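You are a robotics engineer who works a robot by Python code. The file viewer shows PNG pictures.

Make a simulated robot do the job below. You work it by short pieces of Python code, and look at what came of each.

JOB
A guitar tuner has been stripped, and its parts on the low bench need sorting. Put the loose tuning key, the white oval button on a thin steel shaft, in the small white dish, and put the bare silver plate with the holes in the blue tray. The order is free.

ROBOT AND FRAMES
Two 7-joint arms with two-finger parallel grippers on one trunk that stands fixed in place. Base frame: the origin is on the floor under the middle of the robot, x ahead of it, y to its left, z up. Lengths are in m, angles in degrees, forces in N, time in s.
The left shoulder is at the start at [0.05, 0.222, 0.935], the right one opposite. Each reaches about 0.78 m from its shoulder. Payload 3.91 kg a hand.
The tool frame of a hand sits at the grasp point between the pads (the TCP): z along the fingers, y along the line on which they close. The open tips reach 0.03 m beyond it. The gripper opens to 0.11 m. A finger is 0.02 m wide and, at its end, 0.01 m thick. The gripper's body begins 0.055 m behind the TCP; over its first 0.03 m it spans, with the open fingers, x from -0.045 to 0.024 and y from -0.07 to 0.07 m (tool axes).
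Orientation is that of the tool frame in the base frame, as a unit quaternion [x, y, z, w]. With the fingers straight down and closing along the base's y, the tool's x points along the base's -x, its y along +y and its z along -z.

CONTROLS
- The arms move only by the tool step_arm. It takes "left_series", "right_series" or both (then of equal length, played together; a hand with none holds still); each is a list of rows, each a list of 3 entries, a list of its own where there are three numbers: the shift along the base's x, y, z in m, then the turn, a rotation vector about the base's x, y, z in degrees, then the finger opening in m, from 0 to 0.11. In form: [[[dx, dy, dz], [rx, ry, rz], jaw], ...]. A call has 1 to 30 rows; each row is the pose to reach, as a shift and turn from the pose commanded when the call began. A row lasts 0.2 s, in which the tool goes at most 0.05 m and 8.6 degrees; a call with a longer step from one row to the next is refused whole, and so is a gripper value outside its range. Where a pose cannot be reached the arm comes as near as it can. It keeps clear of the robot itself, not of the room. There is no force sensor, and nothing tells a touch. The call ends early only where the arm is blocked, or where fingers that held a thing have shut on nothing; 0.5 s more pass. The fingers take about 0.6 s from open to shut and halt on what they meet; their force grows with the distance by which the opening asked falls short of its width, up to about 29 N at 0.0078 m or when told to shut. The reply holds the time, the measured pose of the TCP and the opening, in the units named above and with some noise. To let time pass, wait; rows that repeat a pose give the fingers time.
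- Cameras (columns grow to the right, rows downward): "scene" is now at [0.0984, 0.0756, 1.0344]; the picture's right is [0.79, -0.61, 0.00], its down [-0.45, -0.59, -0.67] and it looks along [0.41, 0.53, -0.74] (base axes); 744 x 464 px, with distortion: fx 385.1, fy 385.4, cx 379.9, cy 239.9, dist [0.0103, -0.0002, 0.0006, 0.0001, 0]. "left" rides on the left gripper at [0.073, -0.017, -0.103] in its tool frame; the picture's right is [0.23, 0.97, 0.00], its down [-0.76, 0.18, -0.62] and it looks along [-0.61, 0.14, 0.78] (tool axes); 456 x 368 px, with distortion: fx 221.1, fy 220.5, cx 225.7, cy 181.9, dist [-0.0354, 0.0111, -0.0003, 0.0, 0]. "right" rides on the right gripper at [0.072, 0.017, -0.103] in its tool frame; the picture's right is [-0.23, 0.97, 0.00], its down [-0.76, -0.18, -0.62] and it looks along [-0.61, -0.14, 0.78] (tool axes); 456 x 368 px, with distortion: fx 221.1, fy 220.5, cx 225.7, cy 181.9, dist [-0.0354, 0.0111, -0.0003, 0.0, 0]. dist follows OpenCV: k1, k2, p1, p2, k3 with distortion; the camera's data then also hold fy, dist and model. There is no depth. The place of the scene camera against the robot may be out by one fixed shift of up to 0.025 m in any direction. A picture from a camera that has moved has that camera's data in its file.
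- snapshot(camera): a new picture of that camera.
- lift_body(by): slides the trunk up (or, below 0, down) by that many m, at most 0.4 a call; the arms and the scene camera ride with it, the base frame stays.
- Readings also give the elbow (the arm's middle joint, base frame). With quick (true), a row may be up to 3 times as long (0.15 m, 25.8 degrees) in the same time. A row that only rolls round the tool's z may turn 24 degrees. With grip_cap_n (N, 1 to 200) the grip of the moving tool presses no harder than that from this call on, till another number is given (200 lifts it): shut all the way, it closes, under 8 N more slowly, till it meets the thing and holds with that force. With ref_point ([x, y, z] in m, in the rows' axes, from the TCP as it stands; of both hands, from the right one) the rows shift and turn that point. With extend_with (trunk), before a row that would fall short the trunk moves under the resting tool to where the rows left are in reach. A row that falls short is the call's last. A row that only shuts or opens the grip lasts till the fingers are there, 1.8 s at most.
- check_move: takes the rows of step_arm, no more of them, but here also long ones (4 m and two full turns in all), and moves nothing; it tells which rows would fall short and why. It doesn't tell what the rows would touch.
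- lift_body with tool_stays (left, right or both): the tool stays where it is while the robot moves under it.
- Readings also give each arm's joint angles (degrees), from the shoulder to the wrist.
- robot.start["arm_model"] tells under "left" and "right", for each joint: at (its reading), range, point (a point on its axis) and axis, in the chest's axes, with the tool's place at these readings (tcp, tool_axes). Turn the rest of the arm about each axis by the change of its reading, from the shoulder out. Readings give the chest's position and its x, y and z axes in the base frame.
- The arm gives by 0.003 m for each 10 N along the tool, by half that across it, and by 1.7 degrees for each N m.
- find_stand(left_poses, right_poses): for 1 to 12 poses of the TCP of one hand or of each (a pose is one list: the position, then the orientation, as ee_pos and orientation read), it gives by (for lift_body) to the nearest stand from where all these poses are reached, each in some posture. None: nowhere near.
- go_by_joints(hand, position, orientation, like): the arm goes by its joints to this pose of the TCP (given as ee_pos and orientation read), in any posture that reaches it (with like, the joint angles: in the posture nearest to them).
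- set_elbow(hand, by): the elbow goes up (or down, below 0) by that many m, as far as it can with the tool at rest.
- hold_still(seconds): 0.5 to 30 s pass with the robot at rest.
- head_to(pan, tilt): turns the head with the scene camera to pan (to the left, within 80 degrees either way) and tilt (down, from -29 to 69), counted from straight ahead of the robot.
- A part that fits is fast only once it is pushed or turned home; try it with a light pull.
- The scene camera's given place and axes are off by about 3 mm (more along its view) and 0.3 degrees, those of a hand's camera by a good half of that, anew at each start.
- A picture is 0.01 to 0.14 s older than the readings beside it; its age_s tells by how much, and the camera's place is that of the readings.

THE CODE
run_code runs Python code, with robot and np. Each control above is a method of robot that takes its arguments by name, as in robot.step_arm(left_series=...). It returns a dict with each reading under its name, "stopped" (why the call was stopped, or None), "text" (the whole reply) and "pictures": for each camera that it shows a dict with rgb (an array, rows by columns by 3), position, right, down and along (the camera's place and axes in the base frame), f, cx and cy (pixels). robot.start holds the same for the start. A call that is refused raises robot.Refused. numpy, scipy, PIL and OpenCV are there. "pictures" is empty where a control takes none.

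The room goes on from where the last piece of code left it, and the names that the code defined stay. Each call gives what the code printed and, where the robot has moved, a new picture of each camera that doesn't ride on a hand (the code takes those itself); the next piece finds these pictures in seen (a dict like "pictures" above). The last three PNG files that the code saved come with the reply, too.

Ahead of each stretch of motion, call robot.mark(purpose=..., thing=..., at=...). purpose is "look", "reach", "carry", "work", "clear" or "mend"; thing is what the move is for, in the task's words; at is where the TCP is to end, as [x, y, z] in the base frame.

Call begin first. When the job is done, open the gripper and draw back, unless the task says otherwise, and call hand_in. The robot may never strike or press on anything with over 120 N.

Request:
begin()

```text
The code runs in /workdir/runs/start0.
t: 0.0
left_ee_pos: [0.3428, 0.3796, 0.8544]
left_orientation: [-0.001, 1.0, 0.0, 0.0]
left_finger_gap: 0.1099
left_joint angles: [-8.5, 106.9, 20.1, 114.9, 109.9, -92.8, 29.7]
left_elbow: [0.0799, 0.5046, 1.024]
right_ee_pos: [0.465, 0.0223, 0.78]
right_orientation: [0.0, 1.0, -0.001, 0.0]
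right_finger_gap: 0.11
right_joint angles: [90.5, 7.0, -83.8, 76.9, -90.9, 96.2, -110.0]
right_elbow: [0.3507, -0.2392, 0.9405]
trunk travel left (down, up): [-0.177, 0.306]
chest position: [-0.0001, 0.0001, 0.9344]
chest axes: [[1.0, -0.0002, 0.0], [0.0002, 1.0, 0.0], [0.0, 0.0, 1.0]]
head pan, tilt: [52.3, 48.0]
at 0 s; pictures: scene
```

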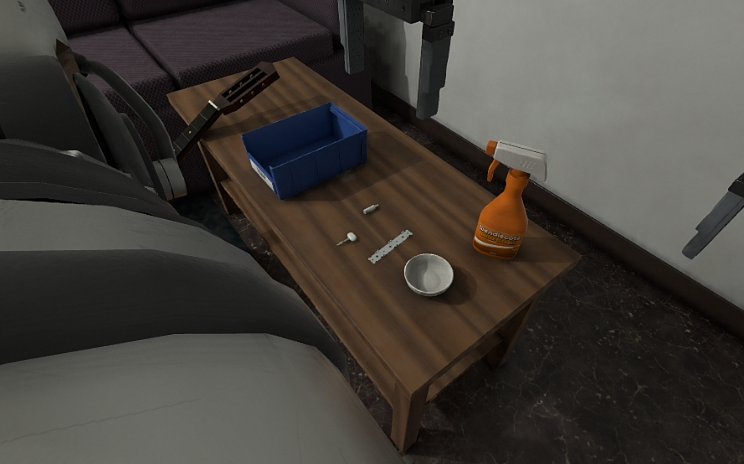

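```python
from PIL import Image
import cv2
print({k:(v if k not in('pictures','arm_model') else '...') for k,v in robot.start.items()})
print(robot.start['arm_model'])
def save(p,name,crop=None,s=1):
    im=Image.fromarray(np.asarray(p['rgb']).astype(np.uint8))
    if crop: im=im.crop(crop)
    im=im.resize((int(im.width*s),int(im.height*s)),Image.BICUBIC)
    im.save(name)
S0=robot.snapshot(camera='scene')['pictures']['scene']
L0=robot.snapshot(camera='left')['pictures']['left']
R0=robot.snapshot(camera='right')['pictures']['right']
for p in (S0,L0,R0): print({k:v for k,v in p.items() if k!='rgb'})
save(S0,'s0.png',(310,180,480,310),6)
save(L0,'l0.png',None,2.5)
save(R0,'r0.png',None,2)
```

```text
{'stopped': None, 'text': 't: 0.0\nleft_ee_pos: [0.3428, 0.3796, 0.8544]\nleft_orientation: [-0.001, 1.0, 0.0, 0.0]\nleft_finger_gap: 0.1099\nleft_joint angles: [-8.5, 106.9, 20.1, 114.9, 109.9, -92.8, 29.7]\nleft_elbow: [0.0799, 0.5046, 1.024]\nright_ee_pos: [0.465, 0.0223, 0.78]\nright_orientation: [0.0, 1.0, -0.001, 0.0]\nright_finger_gap: 0.11\nright_joint angles: [90.5, 7.0, -83.8, 76.9, -90.9, 96.2, -110.0]\nright_elbow: [0.3507, -0.2392, 0.9405]\ntrunk travel left (down, up): [-0.177, 0.306]\nchest position: [-0.0001, 0.0001, 0.9344]\nchest axes: [[1.0, -0.0002, 0.0], [0.0002, 1.0, 0.0], [0.0, 0.0, 1.0]]\nhead pan, tilt: [52.3, 48.0]', 't': 0.0, 'left_ee_pos': [0.3428, 0.3796, 0.8544], 'left_orientation': [-0.001, 1.0, 0.0, 0.0], 'left_finger_gap': 0.1099, 'left_joint angles': [-8.5, 106.9, 20.1, 114.9, 109.9, -92.8, 29.7], 'left_elbow': [0.0799, 0.5046, 1.024], 'right_ee_pos': [0.465, 0.0223, 0.78], 'right_orientation': [0.0, 1.0, -0.001, 0.0], 'right_finger_gap': 0.11, 'right_joint angles': [90.5, 7.0, -83.8, 76.9, -90.9, 96.2, -110.0], 'right_elbow': [0.3507, -0.2392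, 0.9405], 'trunk travel left (down, up)': [-0.177, 0.306], 'chest position': [-0.0001, 0.0001, 0.9344], 'chest axes': [[1.0, -0.0002, 0.0], [0.0002, 1.0, 0.0], [0.0, 0.0, 1.0]], 'head pan, tilt': [52.3, 48.0], 'pictures': '...', 'arm_model': '...'}
{'left': {'at': [-8.46, 106.9, 20.12, 114.93, 109.86, -92.78, 29.71], 'range': [[-66.0, 170.0], [-23.0, 147.0], [-147.0, 147.0], [2.0, 144.0], [-164.0, 164.0], [-115.0, 115.0], [-172.0, 172.0]], 'point': [[0.05, 0.1578, 0.0], [0.05, 0.2222, 0.0], [0.0538, 0.3077, 0.0257], [0.0823, 0.505, 0.0893], [0.1713, 0.476, 0.1006], [0.3413, 0.3793, 0.1101], [0.3413, 0.3793, 0.0551]], 'axis': [[0.0, -1.0, 0.0], [0.9891, 0.0, -0.1472], [-0.0428, -0.9568, -0.2875], [0.2079, 0.273, -0.9393], [-0.8681, 0.4939, -0.0486], [-0.4945, -0.8692, -0.0004], [-0.0004, -0.0003, 1.0]], 'slides': [False, False, False, False, False, False, False], 'tcp': [0.3414, 0.3793, -0.0799], 'tool_axes': [[-1.0, -0.0013, -0.0004], [-0.0013, 1.0, 0.0003], [0.0004, 0.0003, -1.0]]}, 'right': {'at': [90.5, 6.96, -83.79, 76.88, -90.93, 96.25, -110.02], 'range': [[-66.0, 170.0], [-23.0, 147.0], [-147.0, 147.0], [2.0, 144.0], [-164.0, 164.0], [-115.0, 115.0], [-172.0, 172.0]], 'point': [[0.05, -0.1578, 0.0], [0.05, -0.2222, 0.0], [0.1386, -0.2331, 0.0008], [0.3478, -0.2386, 0.0047], [0.3981, -0.1594, 0.0144], [0.465, 0.0234, 0.0356], [0.465, 0.0234, -0.0194]], 'axis': [[0.0, -1.0, 0.0], [0.0087, 0.0, -1.0], [0.9926, -0.1212, 0.0086], [-0.0217, -0.1073, 0.994], [0.3417, 0.9335, 0.1083], [-0.9391, 0.3437, 0.0002], [-0.0004, -0.0004, -1.0]], 'slides': [False, False, False, False, False, False, False], 'tcp': [0.4649, 0.0234, -0.1544], 'tool_axes': [[-1.0, 0.0015, 0.0004], [0.0015, 1.0, -0.0004], [-0.0004, -0.0004, -1.0]]}}
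{'position': array([0.0984, 0.0756, 1.0344]), 'right': array([ 0.791 , -0.6118,  0.    ]), 'down': array([-0.4549, -0.5881, -0.6688]), 'along': array([ 0.4092,  0.529 , -0.7434]), 'f': 385.1, 'cx': 379.9, 'cy': 239.9, 'fy': 385.4, 'dist': array([ 0.0103, -0.0002,  0.0006,  0.0001,  0.    ]), 'model': 'radial', 'age_s': 0.018}
{'position': array([0.2684, 0.3612, 0.9572]), 'right': array([-0.2283,  0.9736,  0.002 ]), 'down': array([0.7612, 0.1772, 0.6238]), 'along': array([ 0.607 ,  0.1439, -0.7815]), 'f': 221.1, 'cx': 225.7, 'cy': 181.9, 'fy': 220.5, 'dist': array([-0.0354,  0.0111, -0.0003,  0.    ,  0.    ]), 'model': 'radial', 'age_s': 0.017}
{'position': array([0.3918, 0.0393, 0.8835]), 'right': array([ 0.2295,  0.9733, -0.0016]), 'down': array([ 0.7613, -0.1785,  0.6234]), 'along': array([ 0.6065, -0.1443, -0.7819]), 'f': 221.1, 'cx': 225.7, 'cy': 181.9, 'fy': 220.5, 'dist': array([-0.0354,  0.0111, -0.0003,  0.    ,  0.    ]), 'model': 'radial', 'age_s': 0.037}
at 0 s; pictures: s0.png, l0.png, r0.png
```

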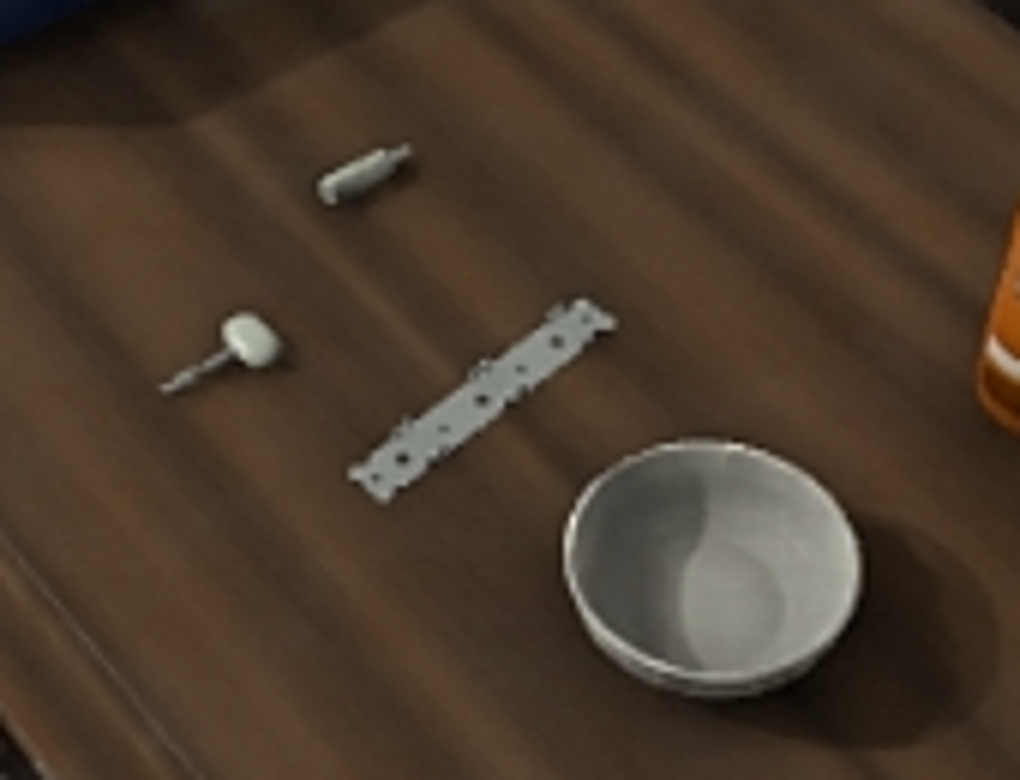

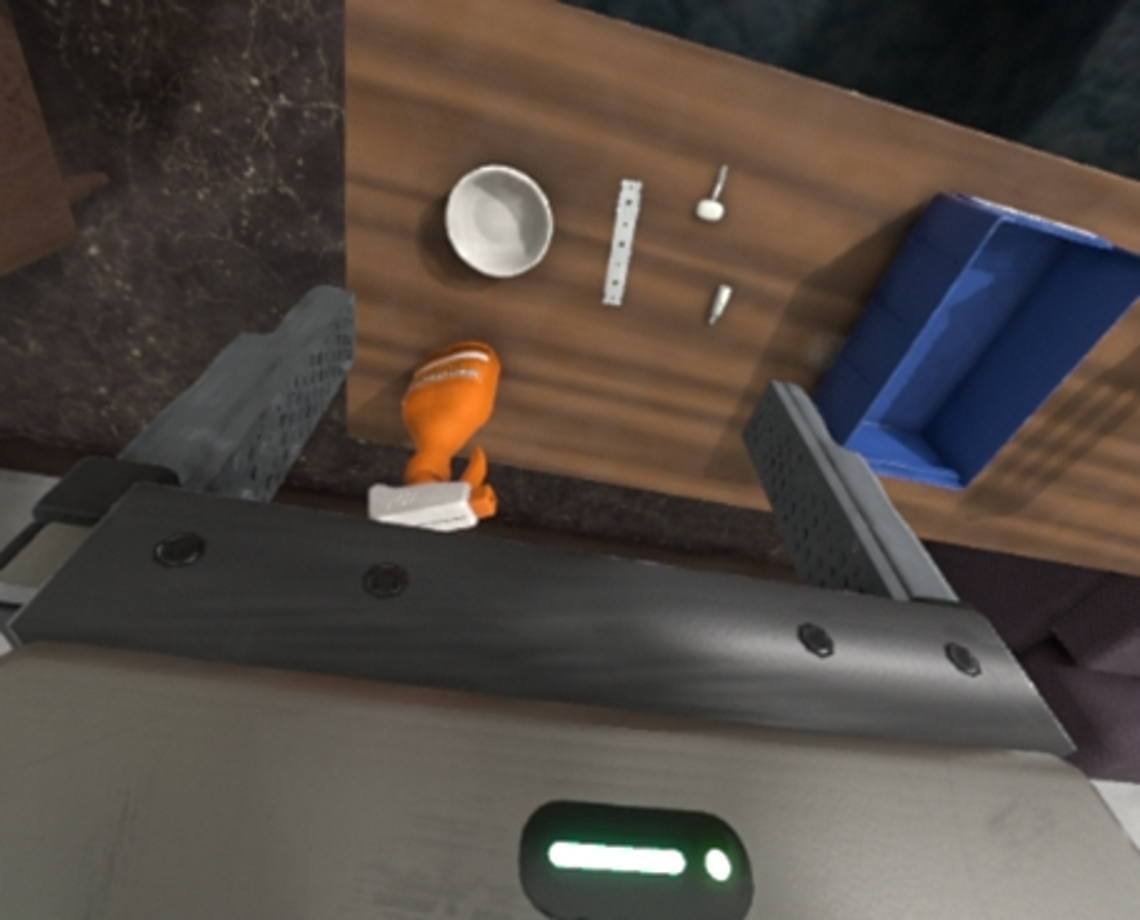

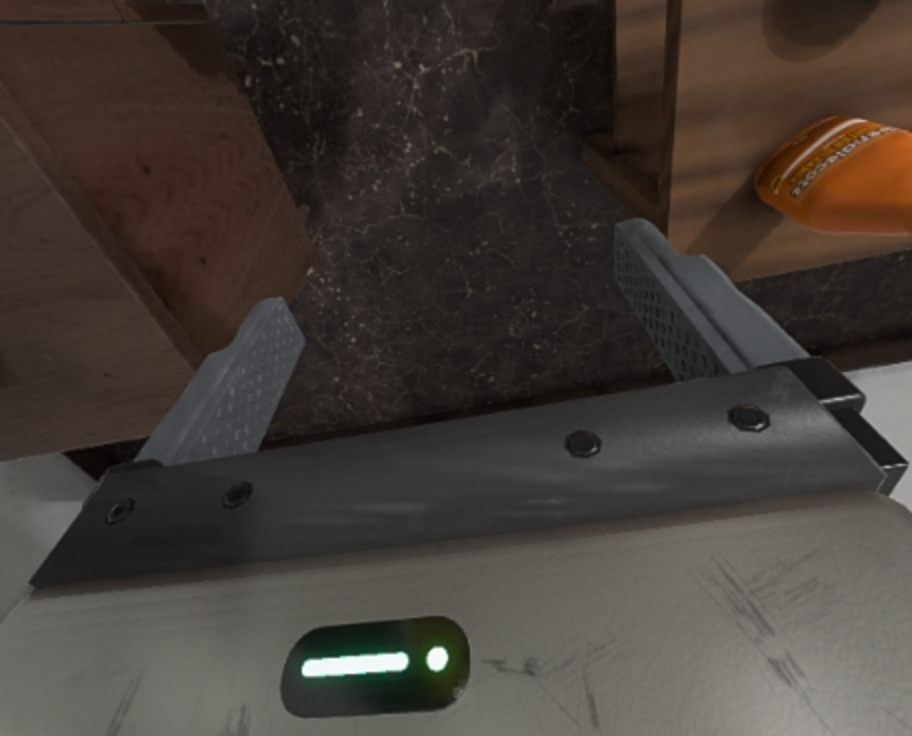

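```python
def ray(p,u,v):
    K=np.array([[p['f'],0,p['cx']],[0,p.get('fy',p['f']),p['cy']],[0,0,1.]])
    xy=cv2.undistortPoints(np.array([[[u,v]]],float),K,np.array(p['dist'],float))[0,0]
    d=xy[0]*np.array(p['right'])+xy[1]*np.array(p['down'])+np.array(p['along'])
    return np.array(p['position']),d/np.linalg.norm(d)
def proj(p,X):
    K=np.array([[p['f'],0,p['cx']],[0,p.get('fy',p['f']),p['cy']],[0,0,1.]])
    Rm=np.array([p['right'],p['down'],p['along']])
    X=np.atleast_2d(X)
    c=(X-np.array(p['position']))@Rm.T
    uv,_=cv2.projectPoints(c,np.zeros(3),np.zeros(3),K,np.array(p['dist'],float))
    return uv[:,0]
def tri(*obs):
    A=np.zeros((3,3));b=np.zeros(3);rs=[]
    for p,u,v in obs:
        o,d=ray(p,u,v);M=np.eye(3)-np.outer(d,d);A+=M;b+=M@o;rs.append((o,M))
    X=np.linalg.solve(A,b)
    return X,[np.linalg.norm(M@(X-o)) for o,M in rs]
def onz(p,u,v,z):
    o,d=ray(p,u,v);return o+d*(z-o[2])/d[2]
np.set_printoptions(precision=4,suppress=True)
sc=lambda x,y:(310+(x+.5)/6-.5,180+(y+.5)/6-.5)
lc=lambda x,y:((x+.5)/2.5-.5,(y+.5)/2.5-.5)
pts={'button':(sc(251,339),lc(710,210)),'shafttip':(sc(164,389),lc(725,167)),'platemid':(sc(483,400),lc(621,244)),'h1':(sc(402,458),lc(628,202)),'h3':(sc(557,342),lc(615,283)),'roller':(sc(360,175),lc(721,302)),'dish':(sc(712,561),lc(499,221)),'corner':((580,257),lc(348,435))}
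for k,(a,b) in pts.items(): print(k,tri((S0,*a),(L0,*b)))
save(L0,'l0.png',(160,50,320,150),7)
save(S0,'s0.png',(150,40,600,420),2.5)
```

```text
button (array([0.3583, 0.5014, 0.494 ]), [np.float64(0.0006644301825301439), np.float64(0.0006644301825300813)])
shafttip (array([0.3259, 0.5012, 0.4928]), [np.float64(5.346317862095129e-05), np.float64(5.346317862090905e-05)])
platemid (array([0.4032, 0.4408, 0.4877]), [np.float64(0.0015580143716719134), np.float64(0.0015580143716718295)])
h1 (array([0.3691, 0.4368, 0.4885]), [np.float64(0.0008255254504823747), np.float64(0.0008255254504823105)])
h3 (array([0.4368, 0.4452, 0.4881]), [np.float64(0.0018143737963295897), np.float64(0.0018143737963296348)])
roller (array([0.4287, 0.5393, 0.496 ]), [np.float64(0.0015684762782750075), np.float64(0.001568476278274917)])
dish (array([0.4024, 0.3391, 0.5107]), [np.float64(0.0028190963296664067), np.float64(0.002819096329666442)])
corner (array([0.6746, 0.2112, 0.4727]), [np.float64(0.00320891238700388), np.float64(0.003208912387003724)])
at 0 s; pictures: l0.png, s0.png
```

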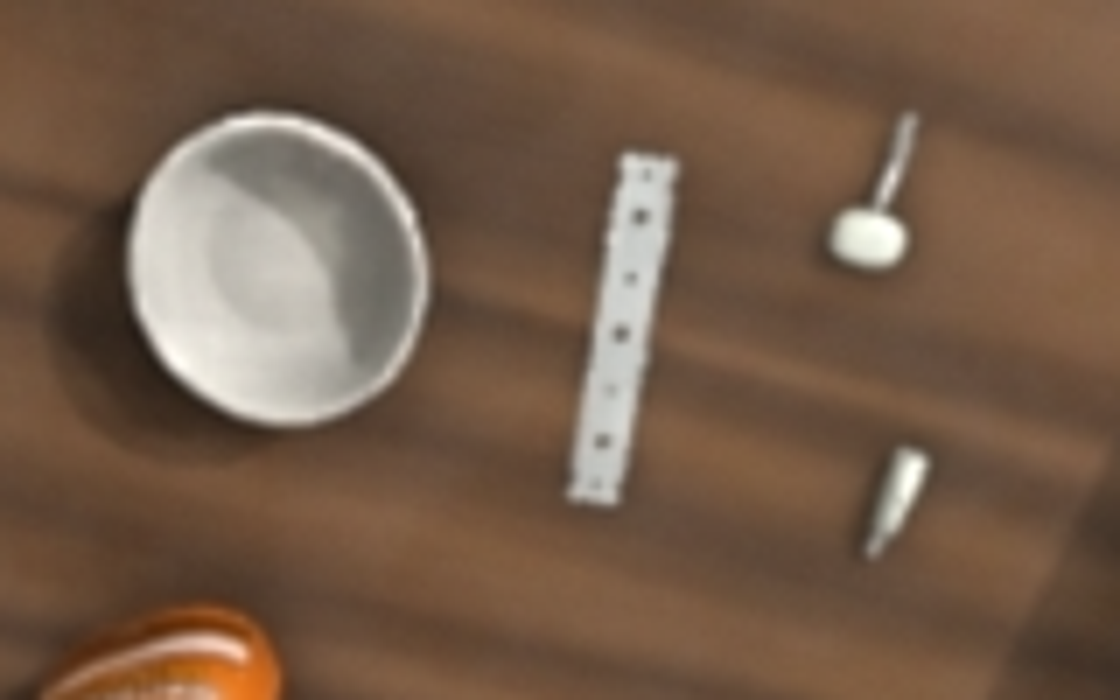

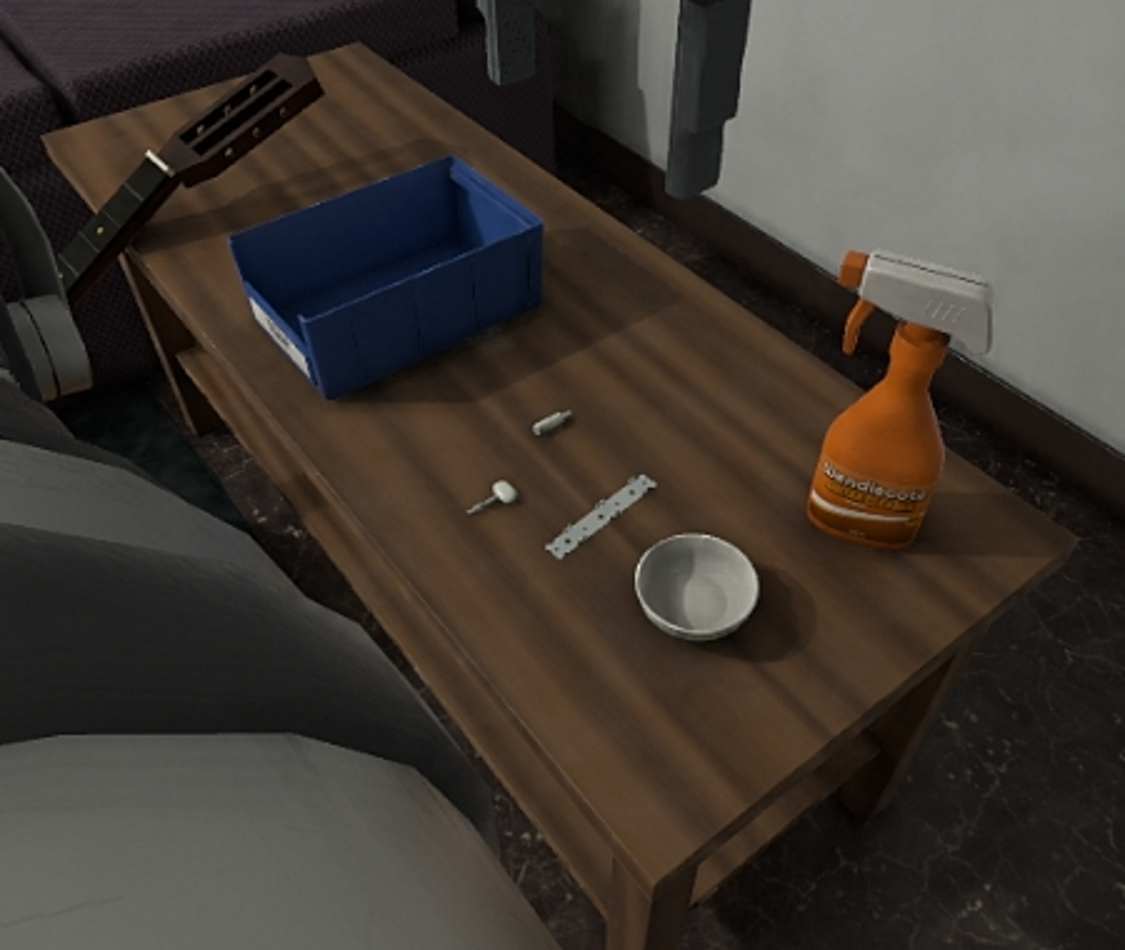

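```python
s2=lambda x,y:(150+(x+.5)/2.5-.5,40+(y+.5)/2.5-.5)
rc=lambda x,y:((x+.5)/2-.5,(y+.5)/2-.5)
pts={'tray near-front bottom':(s2(328,398),lc(938,195)),'tray near-front top':(s2(302,318),lc(1001,215)),'tray near back top':(s2(542,222),lc(845,447)),'tray far back top':(s2(452,156),lc(963,487)),'nozzle':(s2(848,268),lc(490,500)),'spray back':(s2(990,285),lc(370,503))}
for k,(a,b) in pts.items(): print(k,tri((S0,*a),(L0,*b)))
print('far front top',onz(S0,*s2(231,238),0.57))
for z in (0.45,0.46,0.47,0.48,0.49):
    print(z,'edge L',onz(L0,*lc(346,10),z),onz(L0,*lc(347,280),z),'R',onz(R0,*rc(681,5),z),onz(R0,*rc(668,225),z), 'back L',onz(L0,*lc(500,465),z),'R',onz(R0,*rc(740,280),z),onz(R0,*rc(905,248),z))
for z in (0.55,0.6,0.65,0.7): print('headstock',z,onz(S0,*s2(300,70),z),onz(S0,*s2(160,165),z))
# fingers in scene
tcp=np.array(robot.start['left_ee_pos'])
for s in (1,-1): print(proj(S0,tcp+[0,s*0.06,-0.03]))
tcp=np.array(robot.start['right_ee_pos'])
for s in (1,-1): print(proj(S0,tcp+[0,s*0.06,-0.03]))
print(robot.check_move(left_series=[[[0.02,0.125,-0.24],[0,0,0],0.05],[[0.02,0.125,-0.36],[0,0,0],0.05],[[0.06,-0.04,-0.33],[0,0,0],0.05],[[0.06,0.06,-0.36],[0,0,7],0.05],[[0.07,0.38,-0.22],[0,0,0],0.05],[[0.07,0.38,-0.35],[0,0,0],0.05]])['text'])
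```

```text
tray near-front bottom (array([0.3027, 0.6724, 0.4973]), [np.float64(0.0015843940434757823), np.float64(0.0015843940434758876)])
tray near-front top (array([0.2951, 0.6584, 0.5905]), [np.float64(0.0030493919358383858), np.float64(0.0030493919358382917)])
tray near back top (array([0.4889, 0.6399, 0.6067]), [np.float64(0.009384601940368147), np.float64(0.00938460194036819)])
tray far back top (array([0.4975, 0.7701, 0.606 ]), [np.float64(0.00045839520993691313), np.float64(0.0004583952099371019)])
nozzle (array([0.5314, 0.3695, 0.689 ]), [np.float64(0.004871592003169866), np.float64(0.0048715920031699245)])
spray back (array([0.5448, 0.2916, 0.7075]), [np.float64(0.012950698498766837), np.float64(0.012950698498766833)])
far front top [0.3055 0.8264 0.57  ]
0.45 edge L [0.2961 0.2061 0.45  ] [0.5025 0.2062 0.45  ] R [0.4229 0.2127 0.45  ] [0.6024 0.2131 0.45  ] back L [0.694  0.3825 0.45  ] R [0.6847 0.2952 0.45  ] [0.6841 0.4618 0.45  ]
0.46 edge L [0.2956 0.2092 0.46  ] [0.4979 0.2093 0.46  ] R [0.4221 0.2087 0.46  ] [0.5975 0.209  0.46  ] back L [0.6856 0.3821 0.46  ] R [0.678  0.2893 0.46  ] [0.6774 0.4521 0.46  ]
0.47 edge L [0.295  0.2123 0.47  ] [0.4933 0.2124 0.47  ] R [0.4214 0.2047 0.47  ] [0.5927 0.205  0.47  ] back L [0.6772 0.3817 0.47  ] R [0.6712 0.2834 0.47  ] [0.6706 0.4423 0.47  ]
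0.48 edge L [0.2945 0.2153 0.48  ] [0.4887 0.2154 0.48  ] R [0.4207 0.2007 0.48  ] [0.5878 0.201  0.48  ] back L [0.6689 0.3813 0.48  ] R [0.6644 0.2775 0.48  ] [0.6639 0.4326 0.48  ]
0.49 edge L [0.2939 0.2184 0.49  ] [0.484  0.2185 0.49  ] R [0.42   0.1967 0.49  ] [0.583 0.197 0.49 ] back L [0.6605 0.3808 0.49  ] R [0.6577 0.2716 0.49  ] [0.6572 0.4228 0.49  ]
headstock 0.55 [0.5187 1.1268 0.55  ] [0.3134 1.0204 0.55  ]
headstock 0.6 [0.4753 1.0182 0.6   ] [0.2912 0.9229 0.6   ]
headstock 0.65 [0.4319 0.9097 0.65  ] [0.269  0.8254 0.65  ]
headstock 0.7 [0.3885 0.8012 0.7   ] [0.2468 0.7278 0.7   ]
[[354.6621  81.002 ]]
[[423.9649 125.557 ]]
[[683.5236 260.7673]]
[[846.0814 357.1923]]
left hand would fall short: row 2, 3, 4, 5, 6 (row 2: joint 1 at its end (1 is at the shoulder); short by 0.055 m and 0.0 degrees; no clear posture reaches the last pose from here; with extend_with the robot looks for a place from which the rows are in reach)
at 0 s; pictures: scene
```

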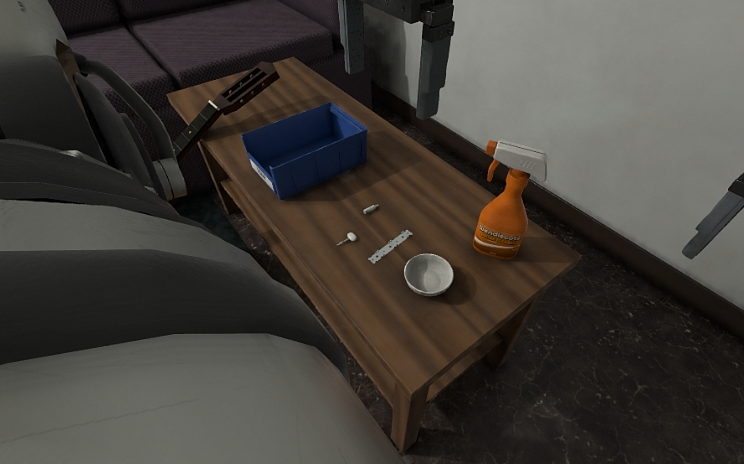

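```python
from scipy.optimize import least_squares
from scipy.spatial.transform import Rotation as Rot
ZT=0.459
obs=[(sc(251,339),lc(710,210),ZT+.005),(sc(164,389),lc(725,167),ZT+.002),(sc(483,400),lc(621,244),ZT+.002),(sc(402,458),lc(628,202),ZT+.002),(sc(557,342),lc(615,283),ZT+.002),(sc(360,175),lc(721,302),ZT+.005),((580,257),lc(348,435),ZT),(s2(328,398),lc(938,195),ZT)]
def res(d):
    S=dict(S0);S['position']=S0['position']+d
    return np.concatenate([proj(S,onz(L0,*b,z))[0]-a for a,b,z in obs])
r=least_squares(res,np.zeros(3));print(r.x,r.fun)
DS=r.x
S0c=dict(S0);S0c['position']=S0['position']+DS
for a,b,z in obs: print(onz(L0,*b,z))
pts['dish']=(sc(712,561),lc(499,221))
for k,(a,b) in pts.items(): print(k,tri((S0c,*a),(L0,*b)))
tcp=np.array(robot.start['left_ee_pos'])
for s in (1,-1): print(proj(S0c,tcp+[0,s*0.06,-0.03]))
q=[0,1,0,0]
P=[[0.365,0.51,0.488]+q,[0.41,0.338,0.50]+q,[0.41,0.446,0.488]+q,[0.42,0.76,0.50]+q,[0.42,0.76,0.65]+q]
print(robot.find_stand(left_poses=P))
print(robot.find_stand(left_poses=P[:3]))
```

```text
[-0.0041 -0.0051 -0.0107] [-0.1328  0.2029  0.1317  0.7594 -0.1542 -0.0666  0.3161  0.2017 -0.0744
 -0.117  -0.4712  0.0068  0.2676 -1.6417  0.0704  0.7705]
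[0.3636 0.5108 0.464 ]
[0.3298 0.5109 0.461 ]
[0.4093 0.446  0.461 ]
[0.3742 0.4417 0.461 ]
[0.4447 0.4509 0.461 ]
[0.4383 0.5524 0.464 ]
[0.6819 0.2085 0.459 ]
[0.3068 0.697  0.459 ]
tray near-front bottom (array([0.3063, 0.694 , 0.4637]), [np.float64(0.00020324778123229935), np.float64(0.00020324778123219128)])
tray near-front top (array([0.2989, 0.6818, 0.5595]), [np.float64(0.0012922555595452263), np.float64(0.0012922555595452586)])
tray near back top (array([0.5122, 0.672 , 0.5673]), [np.float64(0.008718631605095718), np.float64(0.00871863160509571)])
tray far back top (array([0.5296, 0.8279, 0.5565]), [np.float64(0.0003685292695290387), np.float64(0.0003685292695291652)])
nozzle (array([0.5421, 0.3712, 0.6719]), [np.float64(0.0006095043547539038), np.float64(0.0006095043547539899)])
spray back (array([0.5536, 0.2899, 0.6931]), [np.float64(0.008478271512262403), np.float64(0.008478271512262433)])
dish (array([0.407 , 0.339 , 0.4887]), [np.float64(0.0007863450077042167), np.float64(0.0007863450077039673)])
[[354.5527  69.2788]]
[[424.4943 112.3244]]
{'stopped': None, 'text': 'by: None', 'by': None, 'pictures': {}}
{'stopped': None, 'text': 'by: -0.1', 'by': -0.1, 'pictures': {}}
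at 0 s; pictures: scene
```

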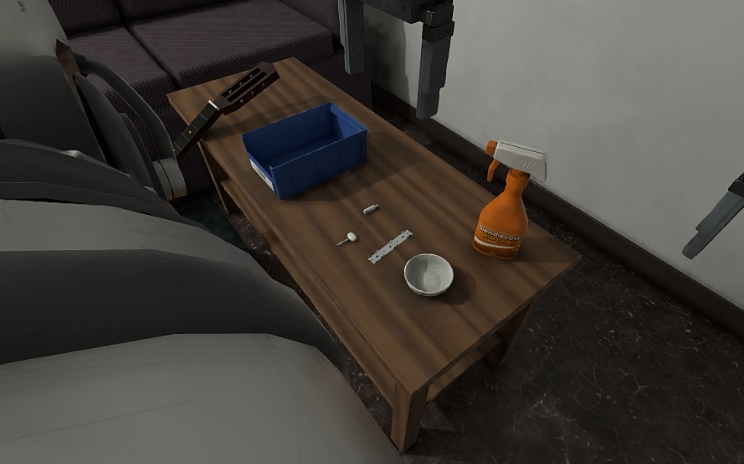

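```python
print('leg',tri((L0,*lc(103,180)),(R0,*rc(306,210))))
print('corner bottom',tri((L0,*lc(78,243)),(R0,*rc(315,250))))
def ony(p,u,v,y):
    o,d=ray(p,u,v);return o+d*(y-o[1])/d[1]
for y in (-0.12,-0.15,-0.18,-0.2):
    print(y,ony(R0,*rc(0,130),y),ony(R0,*rc(190,360),y),ony(R0,*rc(210,20),y),ony(R0,*rc(315,250),y))
im=np.clip((np.asarray(R0['rgb'])/255.)**0.6*255*1.2,0,255).astype(np.uint8)
save({'rgb':im},'r0.png',None,2.5)
im=np.clip((np.asarray(S0['rgb'])/255.)**0.6*255*1.2,0,255).astype(np.uint8)
save({'rgb':im},'s0.png',(225,85,385,210),7)
im=np.clip((np.asarray(L0['rgb'])/255.)**0.6*255*1.2,0,255).astype(np.uint8)
save({'rgb':im},'l0.png',(306,60,456,210),7)
```

```text
leg (array([ 0.6253, -0.3179, -0.0012]), [np.float64(0.0021671875486460445), np.float64(0.0021671875486459964)])
corner bottom (array([ 0.6597, -0.2676,  0.155 ]), [np.float64(0.008199909736283508), np.float64(0.008199909736283388)])
-0.12 [ 0.3843 -0.12    0.7166] [ 0.4931 -0.12    0.7107] [ 0.3538 -0.12    0.5108] [ 0.5256 -0.12    0.5083]
-0.15 [ 0.3829 -0.15    0.6852] [ 0.5122 -0.15    0.6782] [ 0.3467 -0.15    0.4406] [ 0.5509 -0.15    0.4377]
-0.18 [ 0.3815 -0.18    0.6538] [ 0.5313 -0.18    0.6456] [ 0.3396 -0.18    0.3705] [ 0.5761 -0.18    0.367 ]
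-0.2 [ 0.3806 -0.2     0.6328] [ 0.544  -0.2     0.6239] [ 0.3348 -0.2     0.3237] [ 0.5929 -0.2     0.3199]
at 0 s; pictures: r0.png, s0.png, l0.png
```

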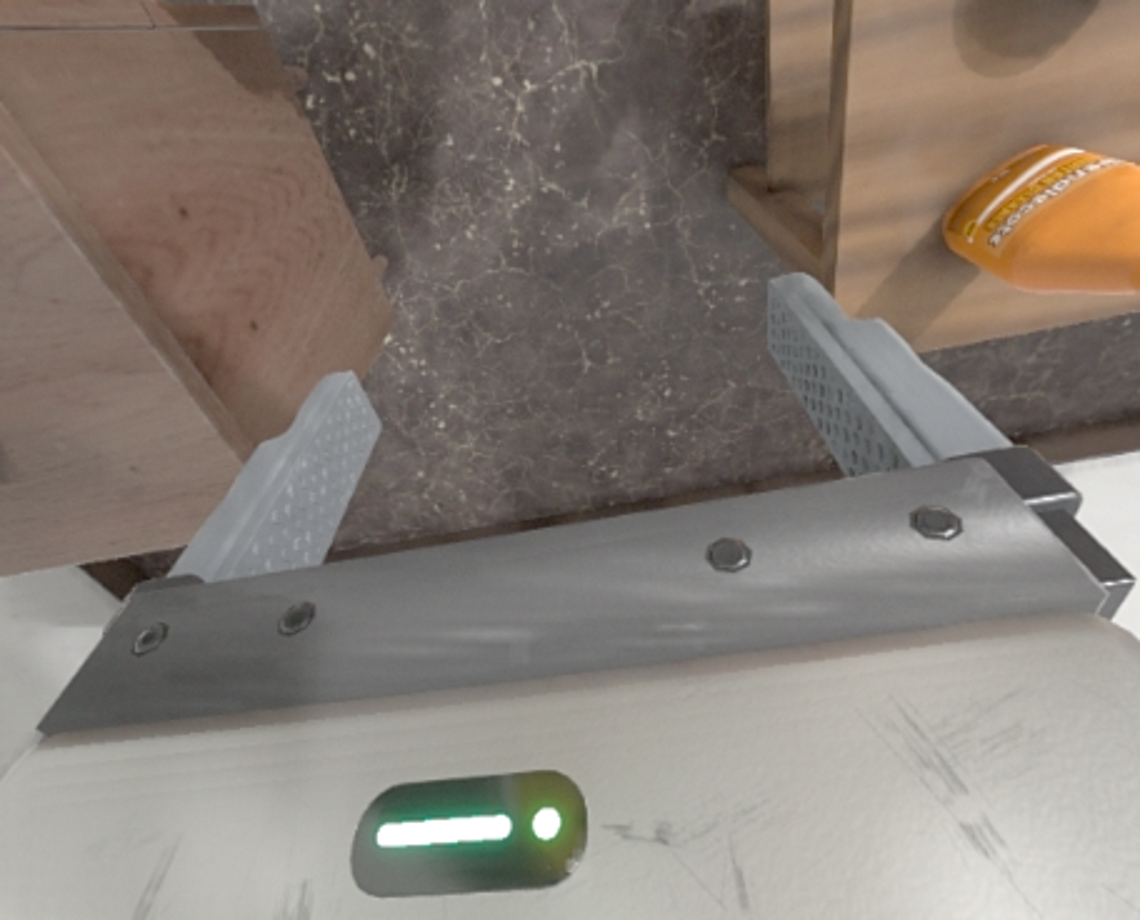

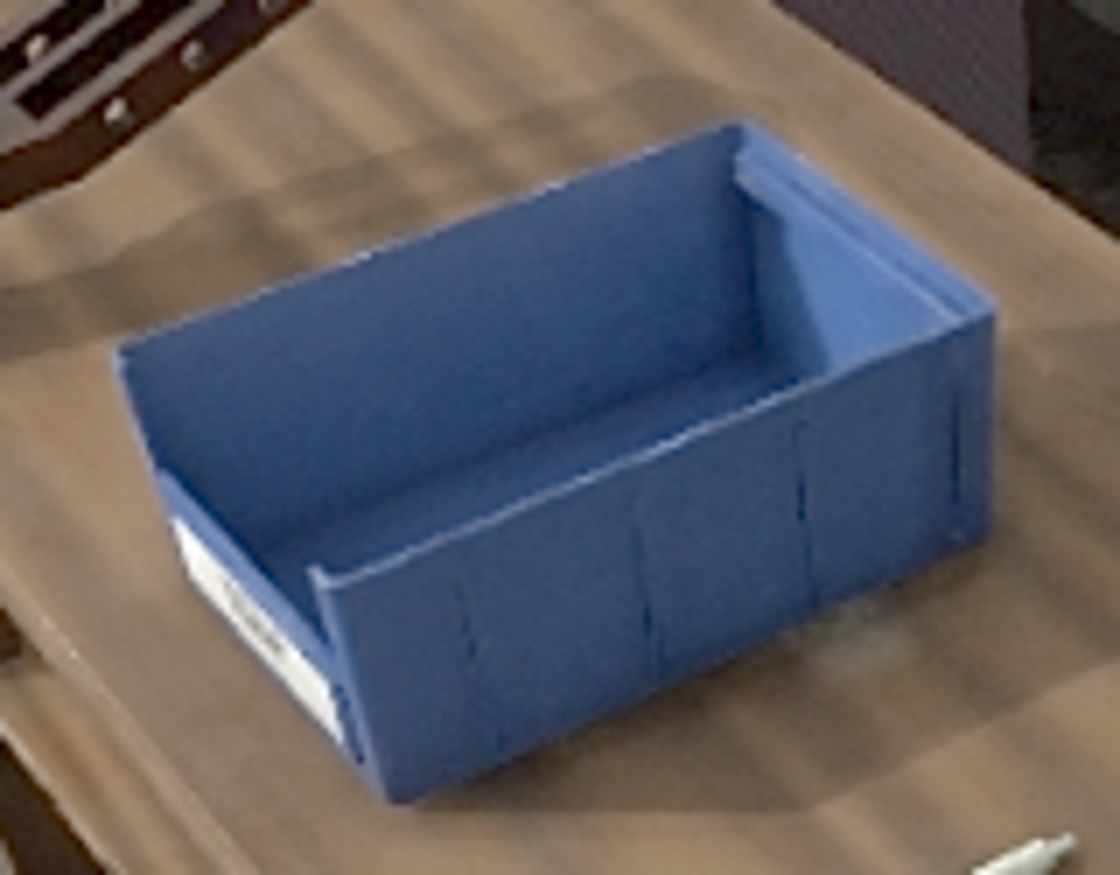

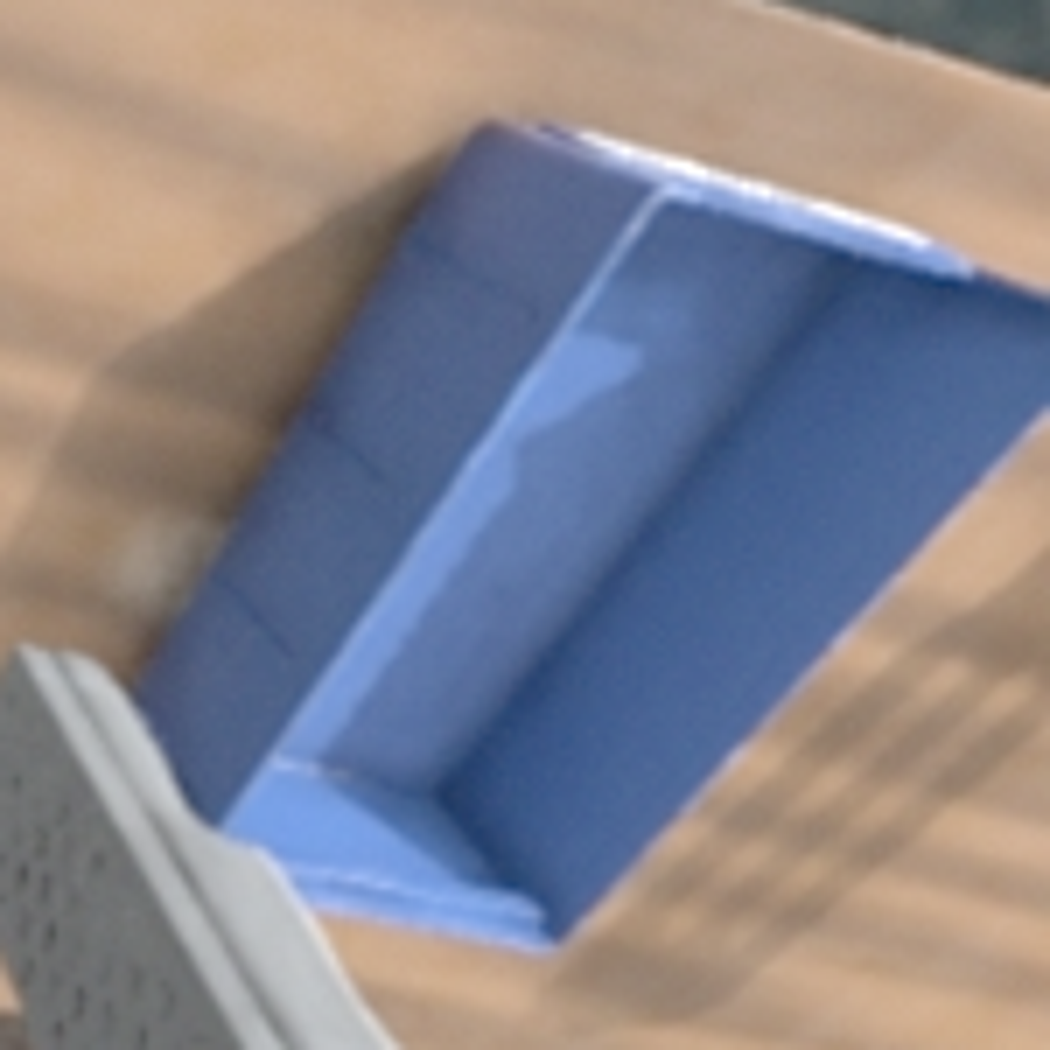

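```python
s7=lambda x,y:(225+(x+.5)/7-.5,85+(y+.5)/7-.5)
l7=lambda x,y:(306+(x+.5)/7-.5,60+(y+.5)/7-.5)
for k,a,b in [('nf top',s7(330,583),l7(662,188)),('fb top',s7(742,121),l7(560,945)),('nf bot',s7(395,803),l7(487,122)),('fb floor',s7(757,347),l7(440,795)),('front lip far',s7(160,470),l7(972,272))]:
    print(k,tri((S0c,*a),(L0,*b)))
for z in (0.55,0.555,0.56):
    print(z,[onz(S0c,*s7(*a),z) for a in [(330,583),(997,305),(742,121),(114,354)]])
print([onz(S0c,*s7(*a),ZT) for a in [(395,803),(990,535)]])
AM=robot.start['arm_model']['left']
def fk(q,chest=np.array([0,0,0.9344])):
    R=np.eye(3);t=np.zeros(3);P=[]
    for i in range(7):
        p=np.array(AM['point'][i]);a=np.array(AM['axis'][i]);a=a/np.linalg.norm(a)
        P.append(R@p+t+chest)
        Ri=Rot.from_rotvec(a*np.radians(q[i]-AM['at'][i])).as_matrix()
        t=R@(p-Ri@p)+t;R=R@Ri
    return R@np.array(AM['tcp'])+t+chest,R@np.array(AM['tool_axes']).T,np.array(P)
lo,hi=np.array(AM['range']).T
def ik(pos,R,q0,chest):
    def f(q):
        p,Rq,_=fk(q,chest)
        return np.r_[(p-pos)*100,Rot.from_matrix(Rq@R.T).as_rotvec()*20,(q-q0)*1e-4]
    r=least_squares(f,np.clip(q0,lo+1.1,hi-1.1),bounds=(lo+1,hi-1))
    p,Rq,P=fk(r.x,chest)
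    return r.x,np.linalg.norm(p-pos),P
q=np.array(AM['at'])
for e in (2,5,10,15,20,30,40):
    q[3]=e;_,_,P=fk(q);print(e,np.linalg.norm(P[5]-P[1]))
RD=Rot.from_quat([0,1,0,0])
def ori(yaw,pitch=0,roll=0):
    # yaw about z; pitch: fingers lean to +x (local); roll: fingers lean to +y (local)
    return Rot.from_euler('z',yaw,degrees=True)*Rot.from_euler('x',roll,degrees=True)*Rot.from_euler('y',-pitch,degrees=True)*RD
for yaw,pi,ro,tip in [(0,0,0,[.38,.755,.475]),(0,30,0,[.39,.755,.48]),(45,20,0,[.39,.755,.48]),(55,20,0,[.39,.755,.48]),(60,15,0,[.38,.755,.48]),(90,15,0,[.38,.755,.48]),(90,20,0,[.38,.755,.48]),(90,25,0,[.38,.76,.48]),(90,10,0,[.36,.73,.48]),(60,30,0,[.39,.77,.47])]:
    R=ori(yaw,pi,ro);z=R.apply([0,0,1]);t=np.array(tip)-0.03*z
    print(yaw,pi,tip,np.linalg.norm(t-0.19*z-np.array([.05,.222,.758])),robot.find_stand(left_poses=[list(t)+list(R.as_quat())])['by'])
```

```text
nf top (array([0.3012, 0.6865, 0.5536]), [np.float64(0.00012897904316189708), np.float64(0.00012897904316205435)])
fb top (array([0.5301, 0.8296, 0.5562]), [np.float64(0.0010203368583918992), np.float64(0.001020336858391816)])
nf bot (array([0.3054, 0.6931, 0.4639]), [np.float64(0.0003915622795024688), np.float64(0.00039156227950266133)])
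fb floor (array([0.5293, 0.8328, 0.4661]), [np.float64(0.0004237901244289479), np.float64(0.00042379012442908575)])
front lip far (array([0.3024, 0.8219, 0.5153]), [np.float64(0.0005262460955058127), np.float64(0.0005262460955057463)])
0.55 [array([0.3028, 0.6914, 0.55  ]), array([0.5379, 0.6911, 0.55  ]), array([0.5368, 0.8391, 0.55  ]), array([0.303 , 0.8371, 0.55  ])]
0.555 [array([0.3006, 0.6848, 0.555 ]), array([0.5332, 0.6846, 0.555 ]), array([0.5321, 0.831 , 0.555 ]), array([0.3008, 0.829 , 0.555 ])]
0.56 [array([0.2984, 0.6783, 0.56  ]), array([0.5285, 0.678 , 0.56  ]), array([0.5274, 0.8228, 0.56  ]), array([0.2986, 0.8209, 0.56  ])]
[array([0.3075, 0.6982, 0.459 ]), array([0.5354, 0.6957, 0.459 ])]
2 0.586201644608069
5 0.5867814315229103
10 0.5868542465083875
15 0.5858102550333977
20 0.583651446025076
30 0.5760079428422649
40 0.5639819588101435
0 0 [0.38, 0.755, 0.475] 0.6300460300644708 None
0 30 [0.39, 0.755, 0.48] 0.5870611319182079 None
45 20 [0.39, 0.755, 0.48] 0.5635001228013419 None
55 20 [0.39, 0.755, 0.48] 0.5615847369484841 None
60 15 [0.38, 0.755, 0.48] 0.5737285685066286 None
90 15 [0.38, 0.755, 0.48] 0.5829431451444284 None
90 20 [0.38, 0.755, 0.48] 0.5687875127081571 None
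90 25 [0.38, 0.76, 0.48] 0.559576837056734 None
90 10 [0.36, 0.73, 0.48] 0.5661912000194231 None
60 30 [0.39, 0.77, 0.47] 0.5437805054911257 None
at 0 s; pictures: scene
```

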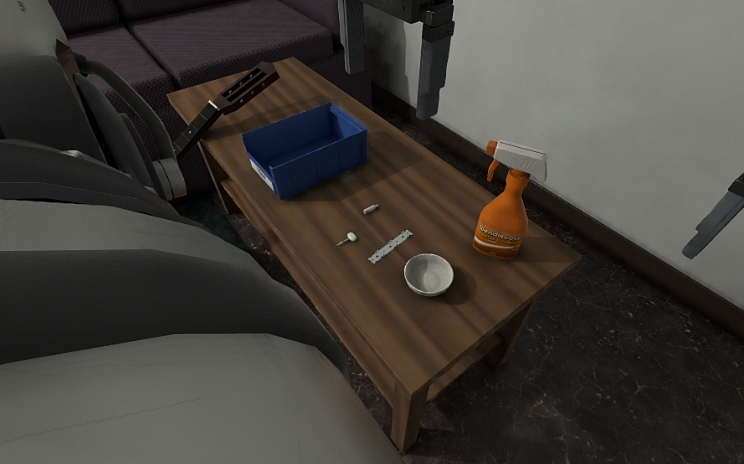

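```python
qA=np.array(AM['at']);qB=np.array([100,60,-100,40,90,-90,0.])
ch=np.array([0,0,0.9344-0.175])
for yaw,pi,ro,tip in [(0,0,0,[.364,.511,.46]),(0,0,0,[.407,.339,.47]),(7,0,0,[.409,.446,.46]),(7,20,0,[.409,.446,.46]),(0,30,0,[.39,.755,.48]),(45,20,0,[.39,.755,.48]),(55,20,0,[.39,.755,.48]),(60,15,0,[.38,.755,.48]),(90,20,0,[.38,.755,.48]),(90,25,0,[.38,.76,.48]),(60,30,0,[.39,.77,.47]),(60,30,0,[.39,.77,.58])]:
    R=ori(yaw,pi,ro);z=R.apply([0,0,1]);t=np.array(tip)-0.03*z
    print(yaw,pi,tip)
    for q0 in (qA,qB):
        q,e,P=ik(t,R.as_matrix(),q0,ch);print('   ',q.round(0),round(e,4),P[3])
for yaw,pi,ro,tip in [(60,30,0,[.39,.77,.58]),(60,30,0,[.39,.77,.53]),(60,30,0,[.39,.77,.5]),(60,40,0,[.39,.77,.47]),(60,20,0,[.38,.75,.58]),(60,20,0,[.36,.74,.47]),(0,0,0,[.36,.65,.47]),(0,0,0,[.36,.62,.47]),(0,0,0,[.36,.68,.6]),(0,0,0,[.36,.70,.6])]:
    R=ori(yaw,pi,ro);z=R.apply([0,0,1]);t=np.array(tip)-0.03*z
    w=t-0.19*z
    print(yaw,pi,tip,np.linalg.norm(w-np.array([.05,.222,.758])).round(3),np.linalg.norm(w[:2]-np.array([.05,.222])).round(3),robot.find_stand(left_poses=[list(t)+list(R.as_quat())])['by'])
```

```text
0 0 [0.364, 0.511, 0.46]
    [  5.  78.  -9.  92.  78. -87.   4.] 0.0 [0.0758 0.5127 0.6968]
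    [  92.   87. -107.   92.   89.  -75.    6.] 0.0 [0.0853 0.5184 0.7547]
0 0 [0.407, 0.339, 0.47]
    [-53. 124.  27. 107. 103. -55.  36.] 0.0 [0.2012 0.4629 0.8501]
    [  91.   69. -104.  107.   86.  -77.   38.] 0.0 [0.1727 0.4941 0.7561]
7 0 [0.409, 0.446, 0.46]
    [-51. 115.  22.  94. 106. -58.  21.] 0.0 [0.1647 0.4889 0.8278]
    [  91.   77. -106.   94.   89.  -75.   24.] 0.0 [0.1371 0.5075 0.7549]
7 20 [0.409, 0.446, 0.46]
    [-12.  82.  -1. 110.  68. -63.  30.] 0.0 [0.0614 0.5171 0.7158]
    [  91.   90. -109.  110.   72.  -56.   34.] 0.0 [0.0716 0.5197 0.7531]
0 30 [0.39, 0.755, 0.48]
    [ 60.  66. -13.   8.  68. -72. -70.] 0.0001 [0.1668 0.493  0.7141]
    [ 65.  69. -65.   8. 116. -69. -70.] 0.0001 [0.1668 0.4929 0.7142]
45 20 [0.39, 0.755, 0.48]
    [ 37.  70. -15.  40.  60. -72.   4.] 0.0 [0.1308 0.4996 0.685 ]
    [  84.   78. -102.   40.  101.  -57.    7.] 0.0 [0.1301 0.5093 0.7462]
55 20 [0.39, 0.755, 0.48]
    [ 38.  69. -16.  42.  56. -73.  17.] 0.0 [0.1343 0.498  0.6832]
    [  85.   77. -103.   42.   96.  -58.   21.] 0.0 [0.1337 0.5083 0.7471]
60 15 [0.38, 0.755, 0.48]
    [ 49.  66. -21.  32.  52. -78.  16.] 0.0 [0.1573 0.4922 0.6915]
    [  83.   73. -101.   32.   99.  -65.   20.] 0.0 [0.1539 0.5013 0.7428]
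90 20 [0.38, 0.755, 0.48]
    [ 49.  64. -23.  36.  41. -80.  52.] 0.0 [0.1655 0.4866 0.6836]
    [  85.   71. -105.   36.   87.  -66.   59.] 0.0 [0.1636 0.4976 0.7446]
90 25 [0.38, 0.76, 0.48]
    [ 43.  65. -20.  43.  39. -79.  57.] 0.0 [0.1522 0.4897 0.6758]
    [  86.   73. -106.   43.   81.  -64.   66.] 0.0 [0.1528 0.5019 0.7463]
60 30 [0.39, 0.77, 0.47]
    [ 21.  72. -11.  52.  55. -62.  32.] 0.0 [0.1028 0.5041 0.6773]
    [  85.   82. -108.   52.   85.  -46.   39.] 0.0 [0.1116 0.5138 0.7474]
60 30 [0.39, 0.77, 0.58]
    [ 33.  77. -10.  56.  53. -77.  29.] 0.0 [0.1037 0.5119 0.7128]
    [100.  85. -99.  56.  74. -66.  34.] 0.0 [0.0931 0.5174 0.764 ]
60 30 [0.39, 0.77, 0.58] 0.535 0.535 -0.1
60 30 [0.39, 0.77, 0.53] 0.536 0.535 -0.1
60 30 [0.39, 0.77, 0.5] 0.539 0.535 -0.1
60 40 [0.39, 0.77, 0.47] 0.518 0.504 -0.1
60 20 [0.38, 0.75, 0.58] 0.548 0.547 -0.1
60 20 [0.36, 0.74, 0.47] 0.535 0.528 -0.1
0 0 [0.36, 0.65, 0.47] 0.533 0.528 -0.1
0 0 [0.36, 0.62, 0.47] 0.509 0.504 -0.1
0 0 [0.36, 0.68, 0.6] 0.557 0.553 -0.1
0 0 [0.36, 0.7, 0.6] 0.573 0.57 None
at 0 s; pictures: scene
```

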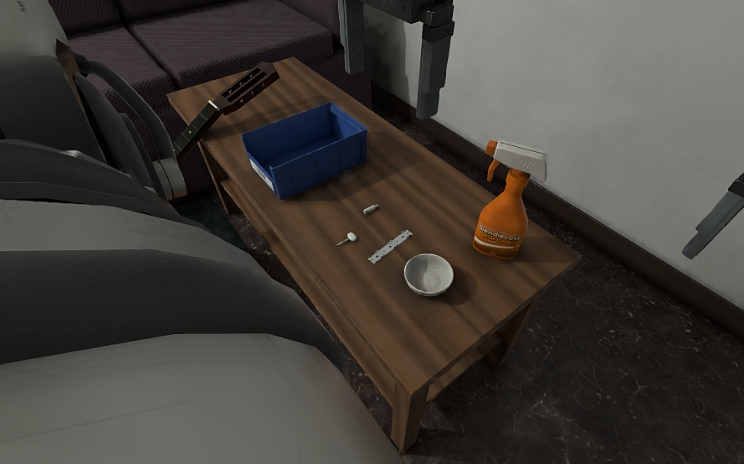

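```python
robot.mark(purpose='reach',thing='tuning key',at=[0.363,0.511,0.49])
r=robot.lift_body(by=-0.17);print(r['text'])
L1=robot.snapshot(camera='left')['pictures']['left']
S1=robot.snapshot(camera='scene')['pictures']['scene']
save(L1,'l1.png',None,2.5)
print(robot.check_move(left_series=[[[0.02,0.131,-0.14],[0,0,0],0.05],[[0.02,0.131,-0.195],[0,0,0],0.05],[[0.02,0.131,-0.13],[0,0,0],0.05],[[0.07,-0.04,-0.13],[0,0,0],0.05],[[0.07,-0.04,-0.185],[0,0,0],0.05],[[0.066,0.066,-0.196],[0,0,7],0.05],[[0.04,0.2,-0.06],[0,0,40],0.05],[[0.02,0.37,-0.06],list((ori(80,15)*RD.inv()).as_rotvec(degrees=True)),0.05],[[0.02,0.37,-0.175],list((ori(80,15)*RD.inv()).as_rotvec(degrees=True)),0.05]])['text'])
```

```text
t: 2.5
left_ee_pos: [0.3414, 0.3793, 0.6845]
left_orientation: [-0.001, 1.0, 0.0, 0.001]
left_finger_gap: 0.1099
left_joint angles: [-8.3, 107.1, 20.0, 114.9, 110.0, -92.7, 29.7]
left_elbow: [0.0823, 0.5062, 0.8571]
right_ee_pos: [0.4652, 0.0233, 0.6112]
right_orientation: [0.0, 1.0, -0.001, 0.0]
right_finger_gap: 0.11
right_joint angles: [90.6, 7.0, -83.8, 76.9, -90.8, 96.3, -110.0]
right_elbow: [0.3488, -0.2391, 0.77]
trunk travel left (down, up): [-0.007, 0.476]
chest position: [0.0004, 0.0006, 0.7638]
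chest axes: [[1.0, 0.0, 0.0], [0.0, 1.0, 0.0], [0.0, 0.0, 1.0]]
head pan, tilt: [52.3, 48.0]
left hand would fall short: row 9 (row 9: joint 1 at its end (1 is at the shoulder); short by 0.014 m and 0.0 degrees; another posture of the arm reaches the last pose; with extend_with the robot looks for a place from which the rows are in reach)
at 3 s; pictures: scene, l1.png
```

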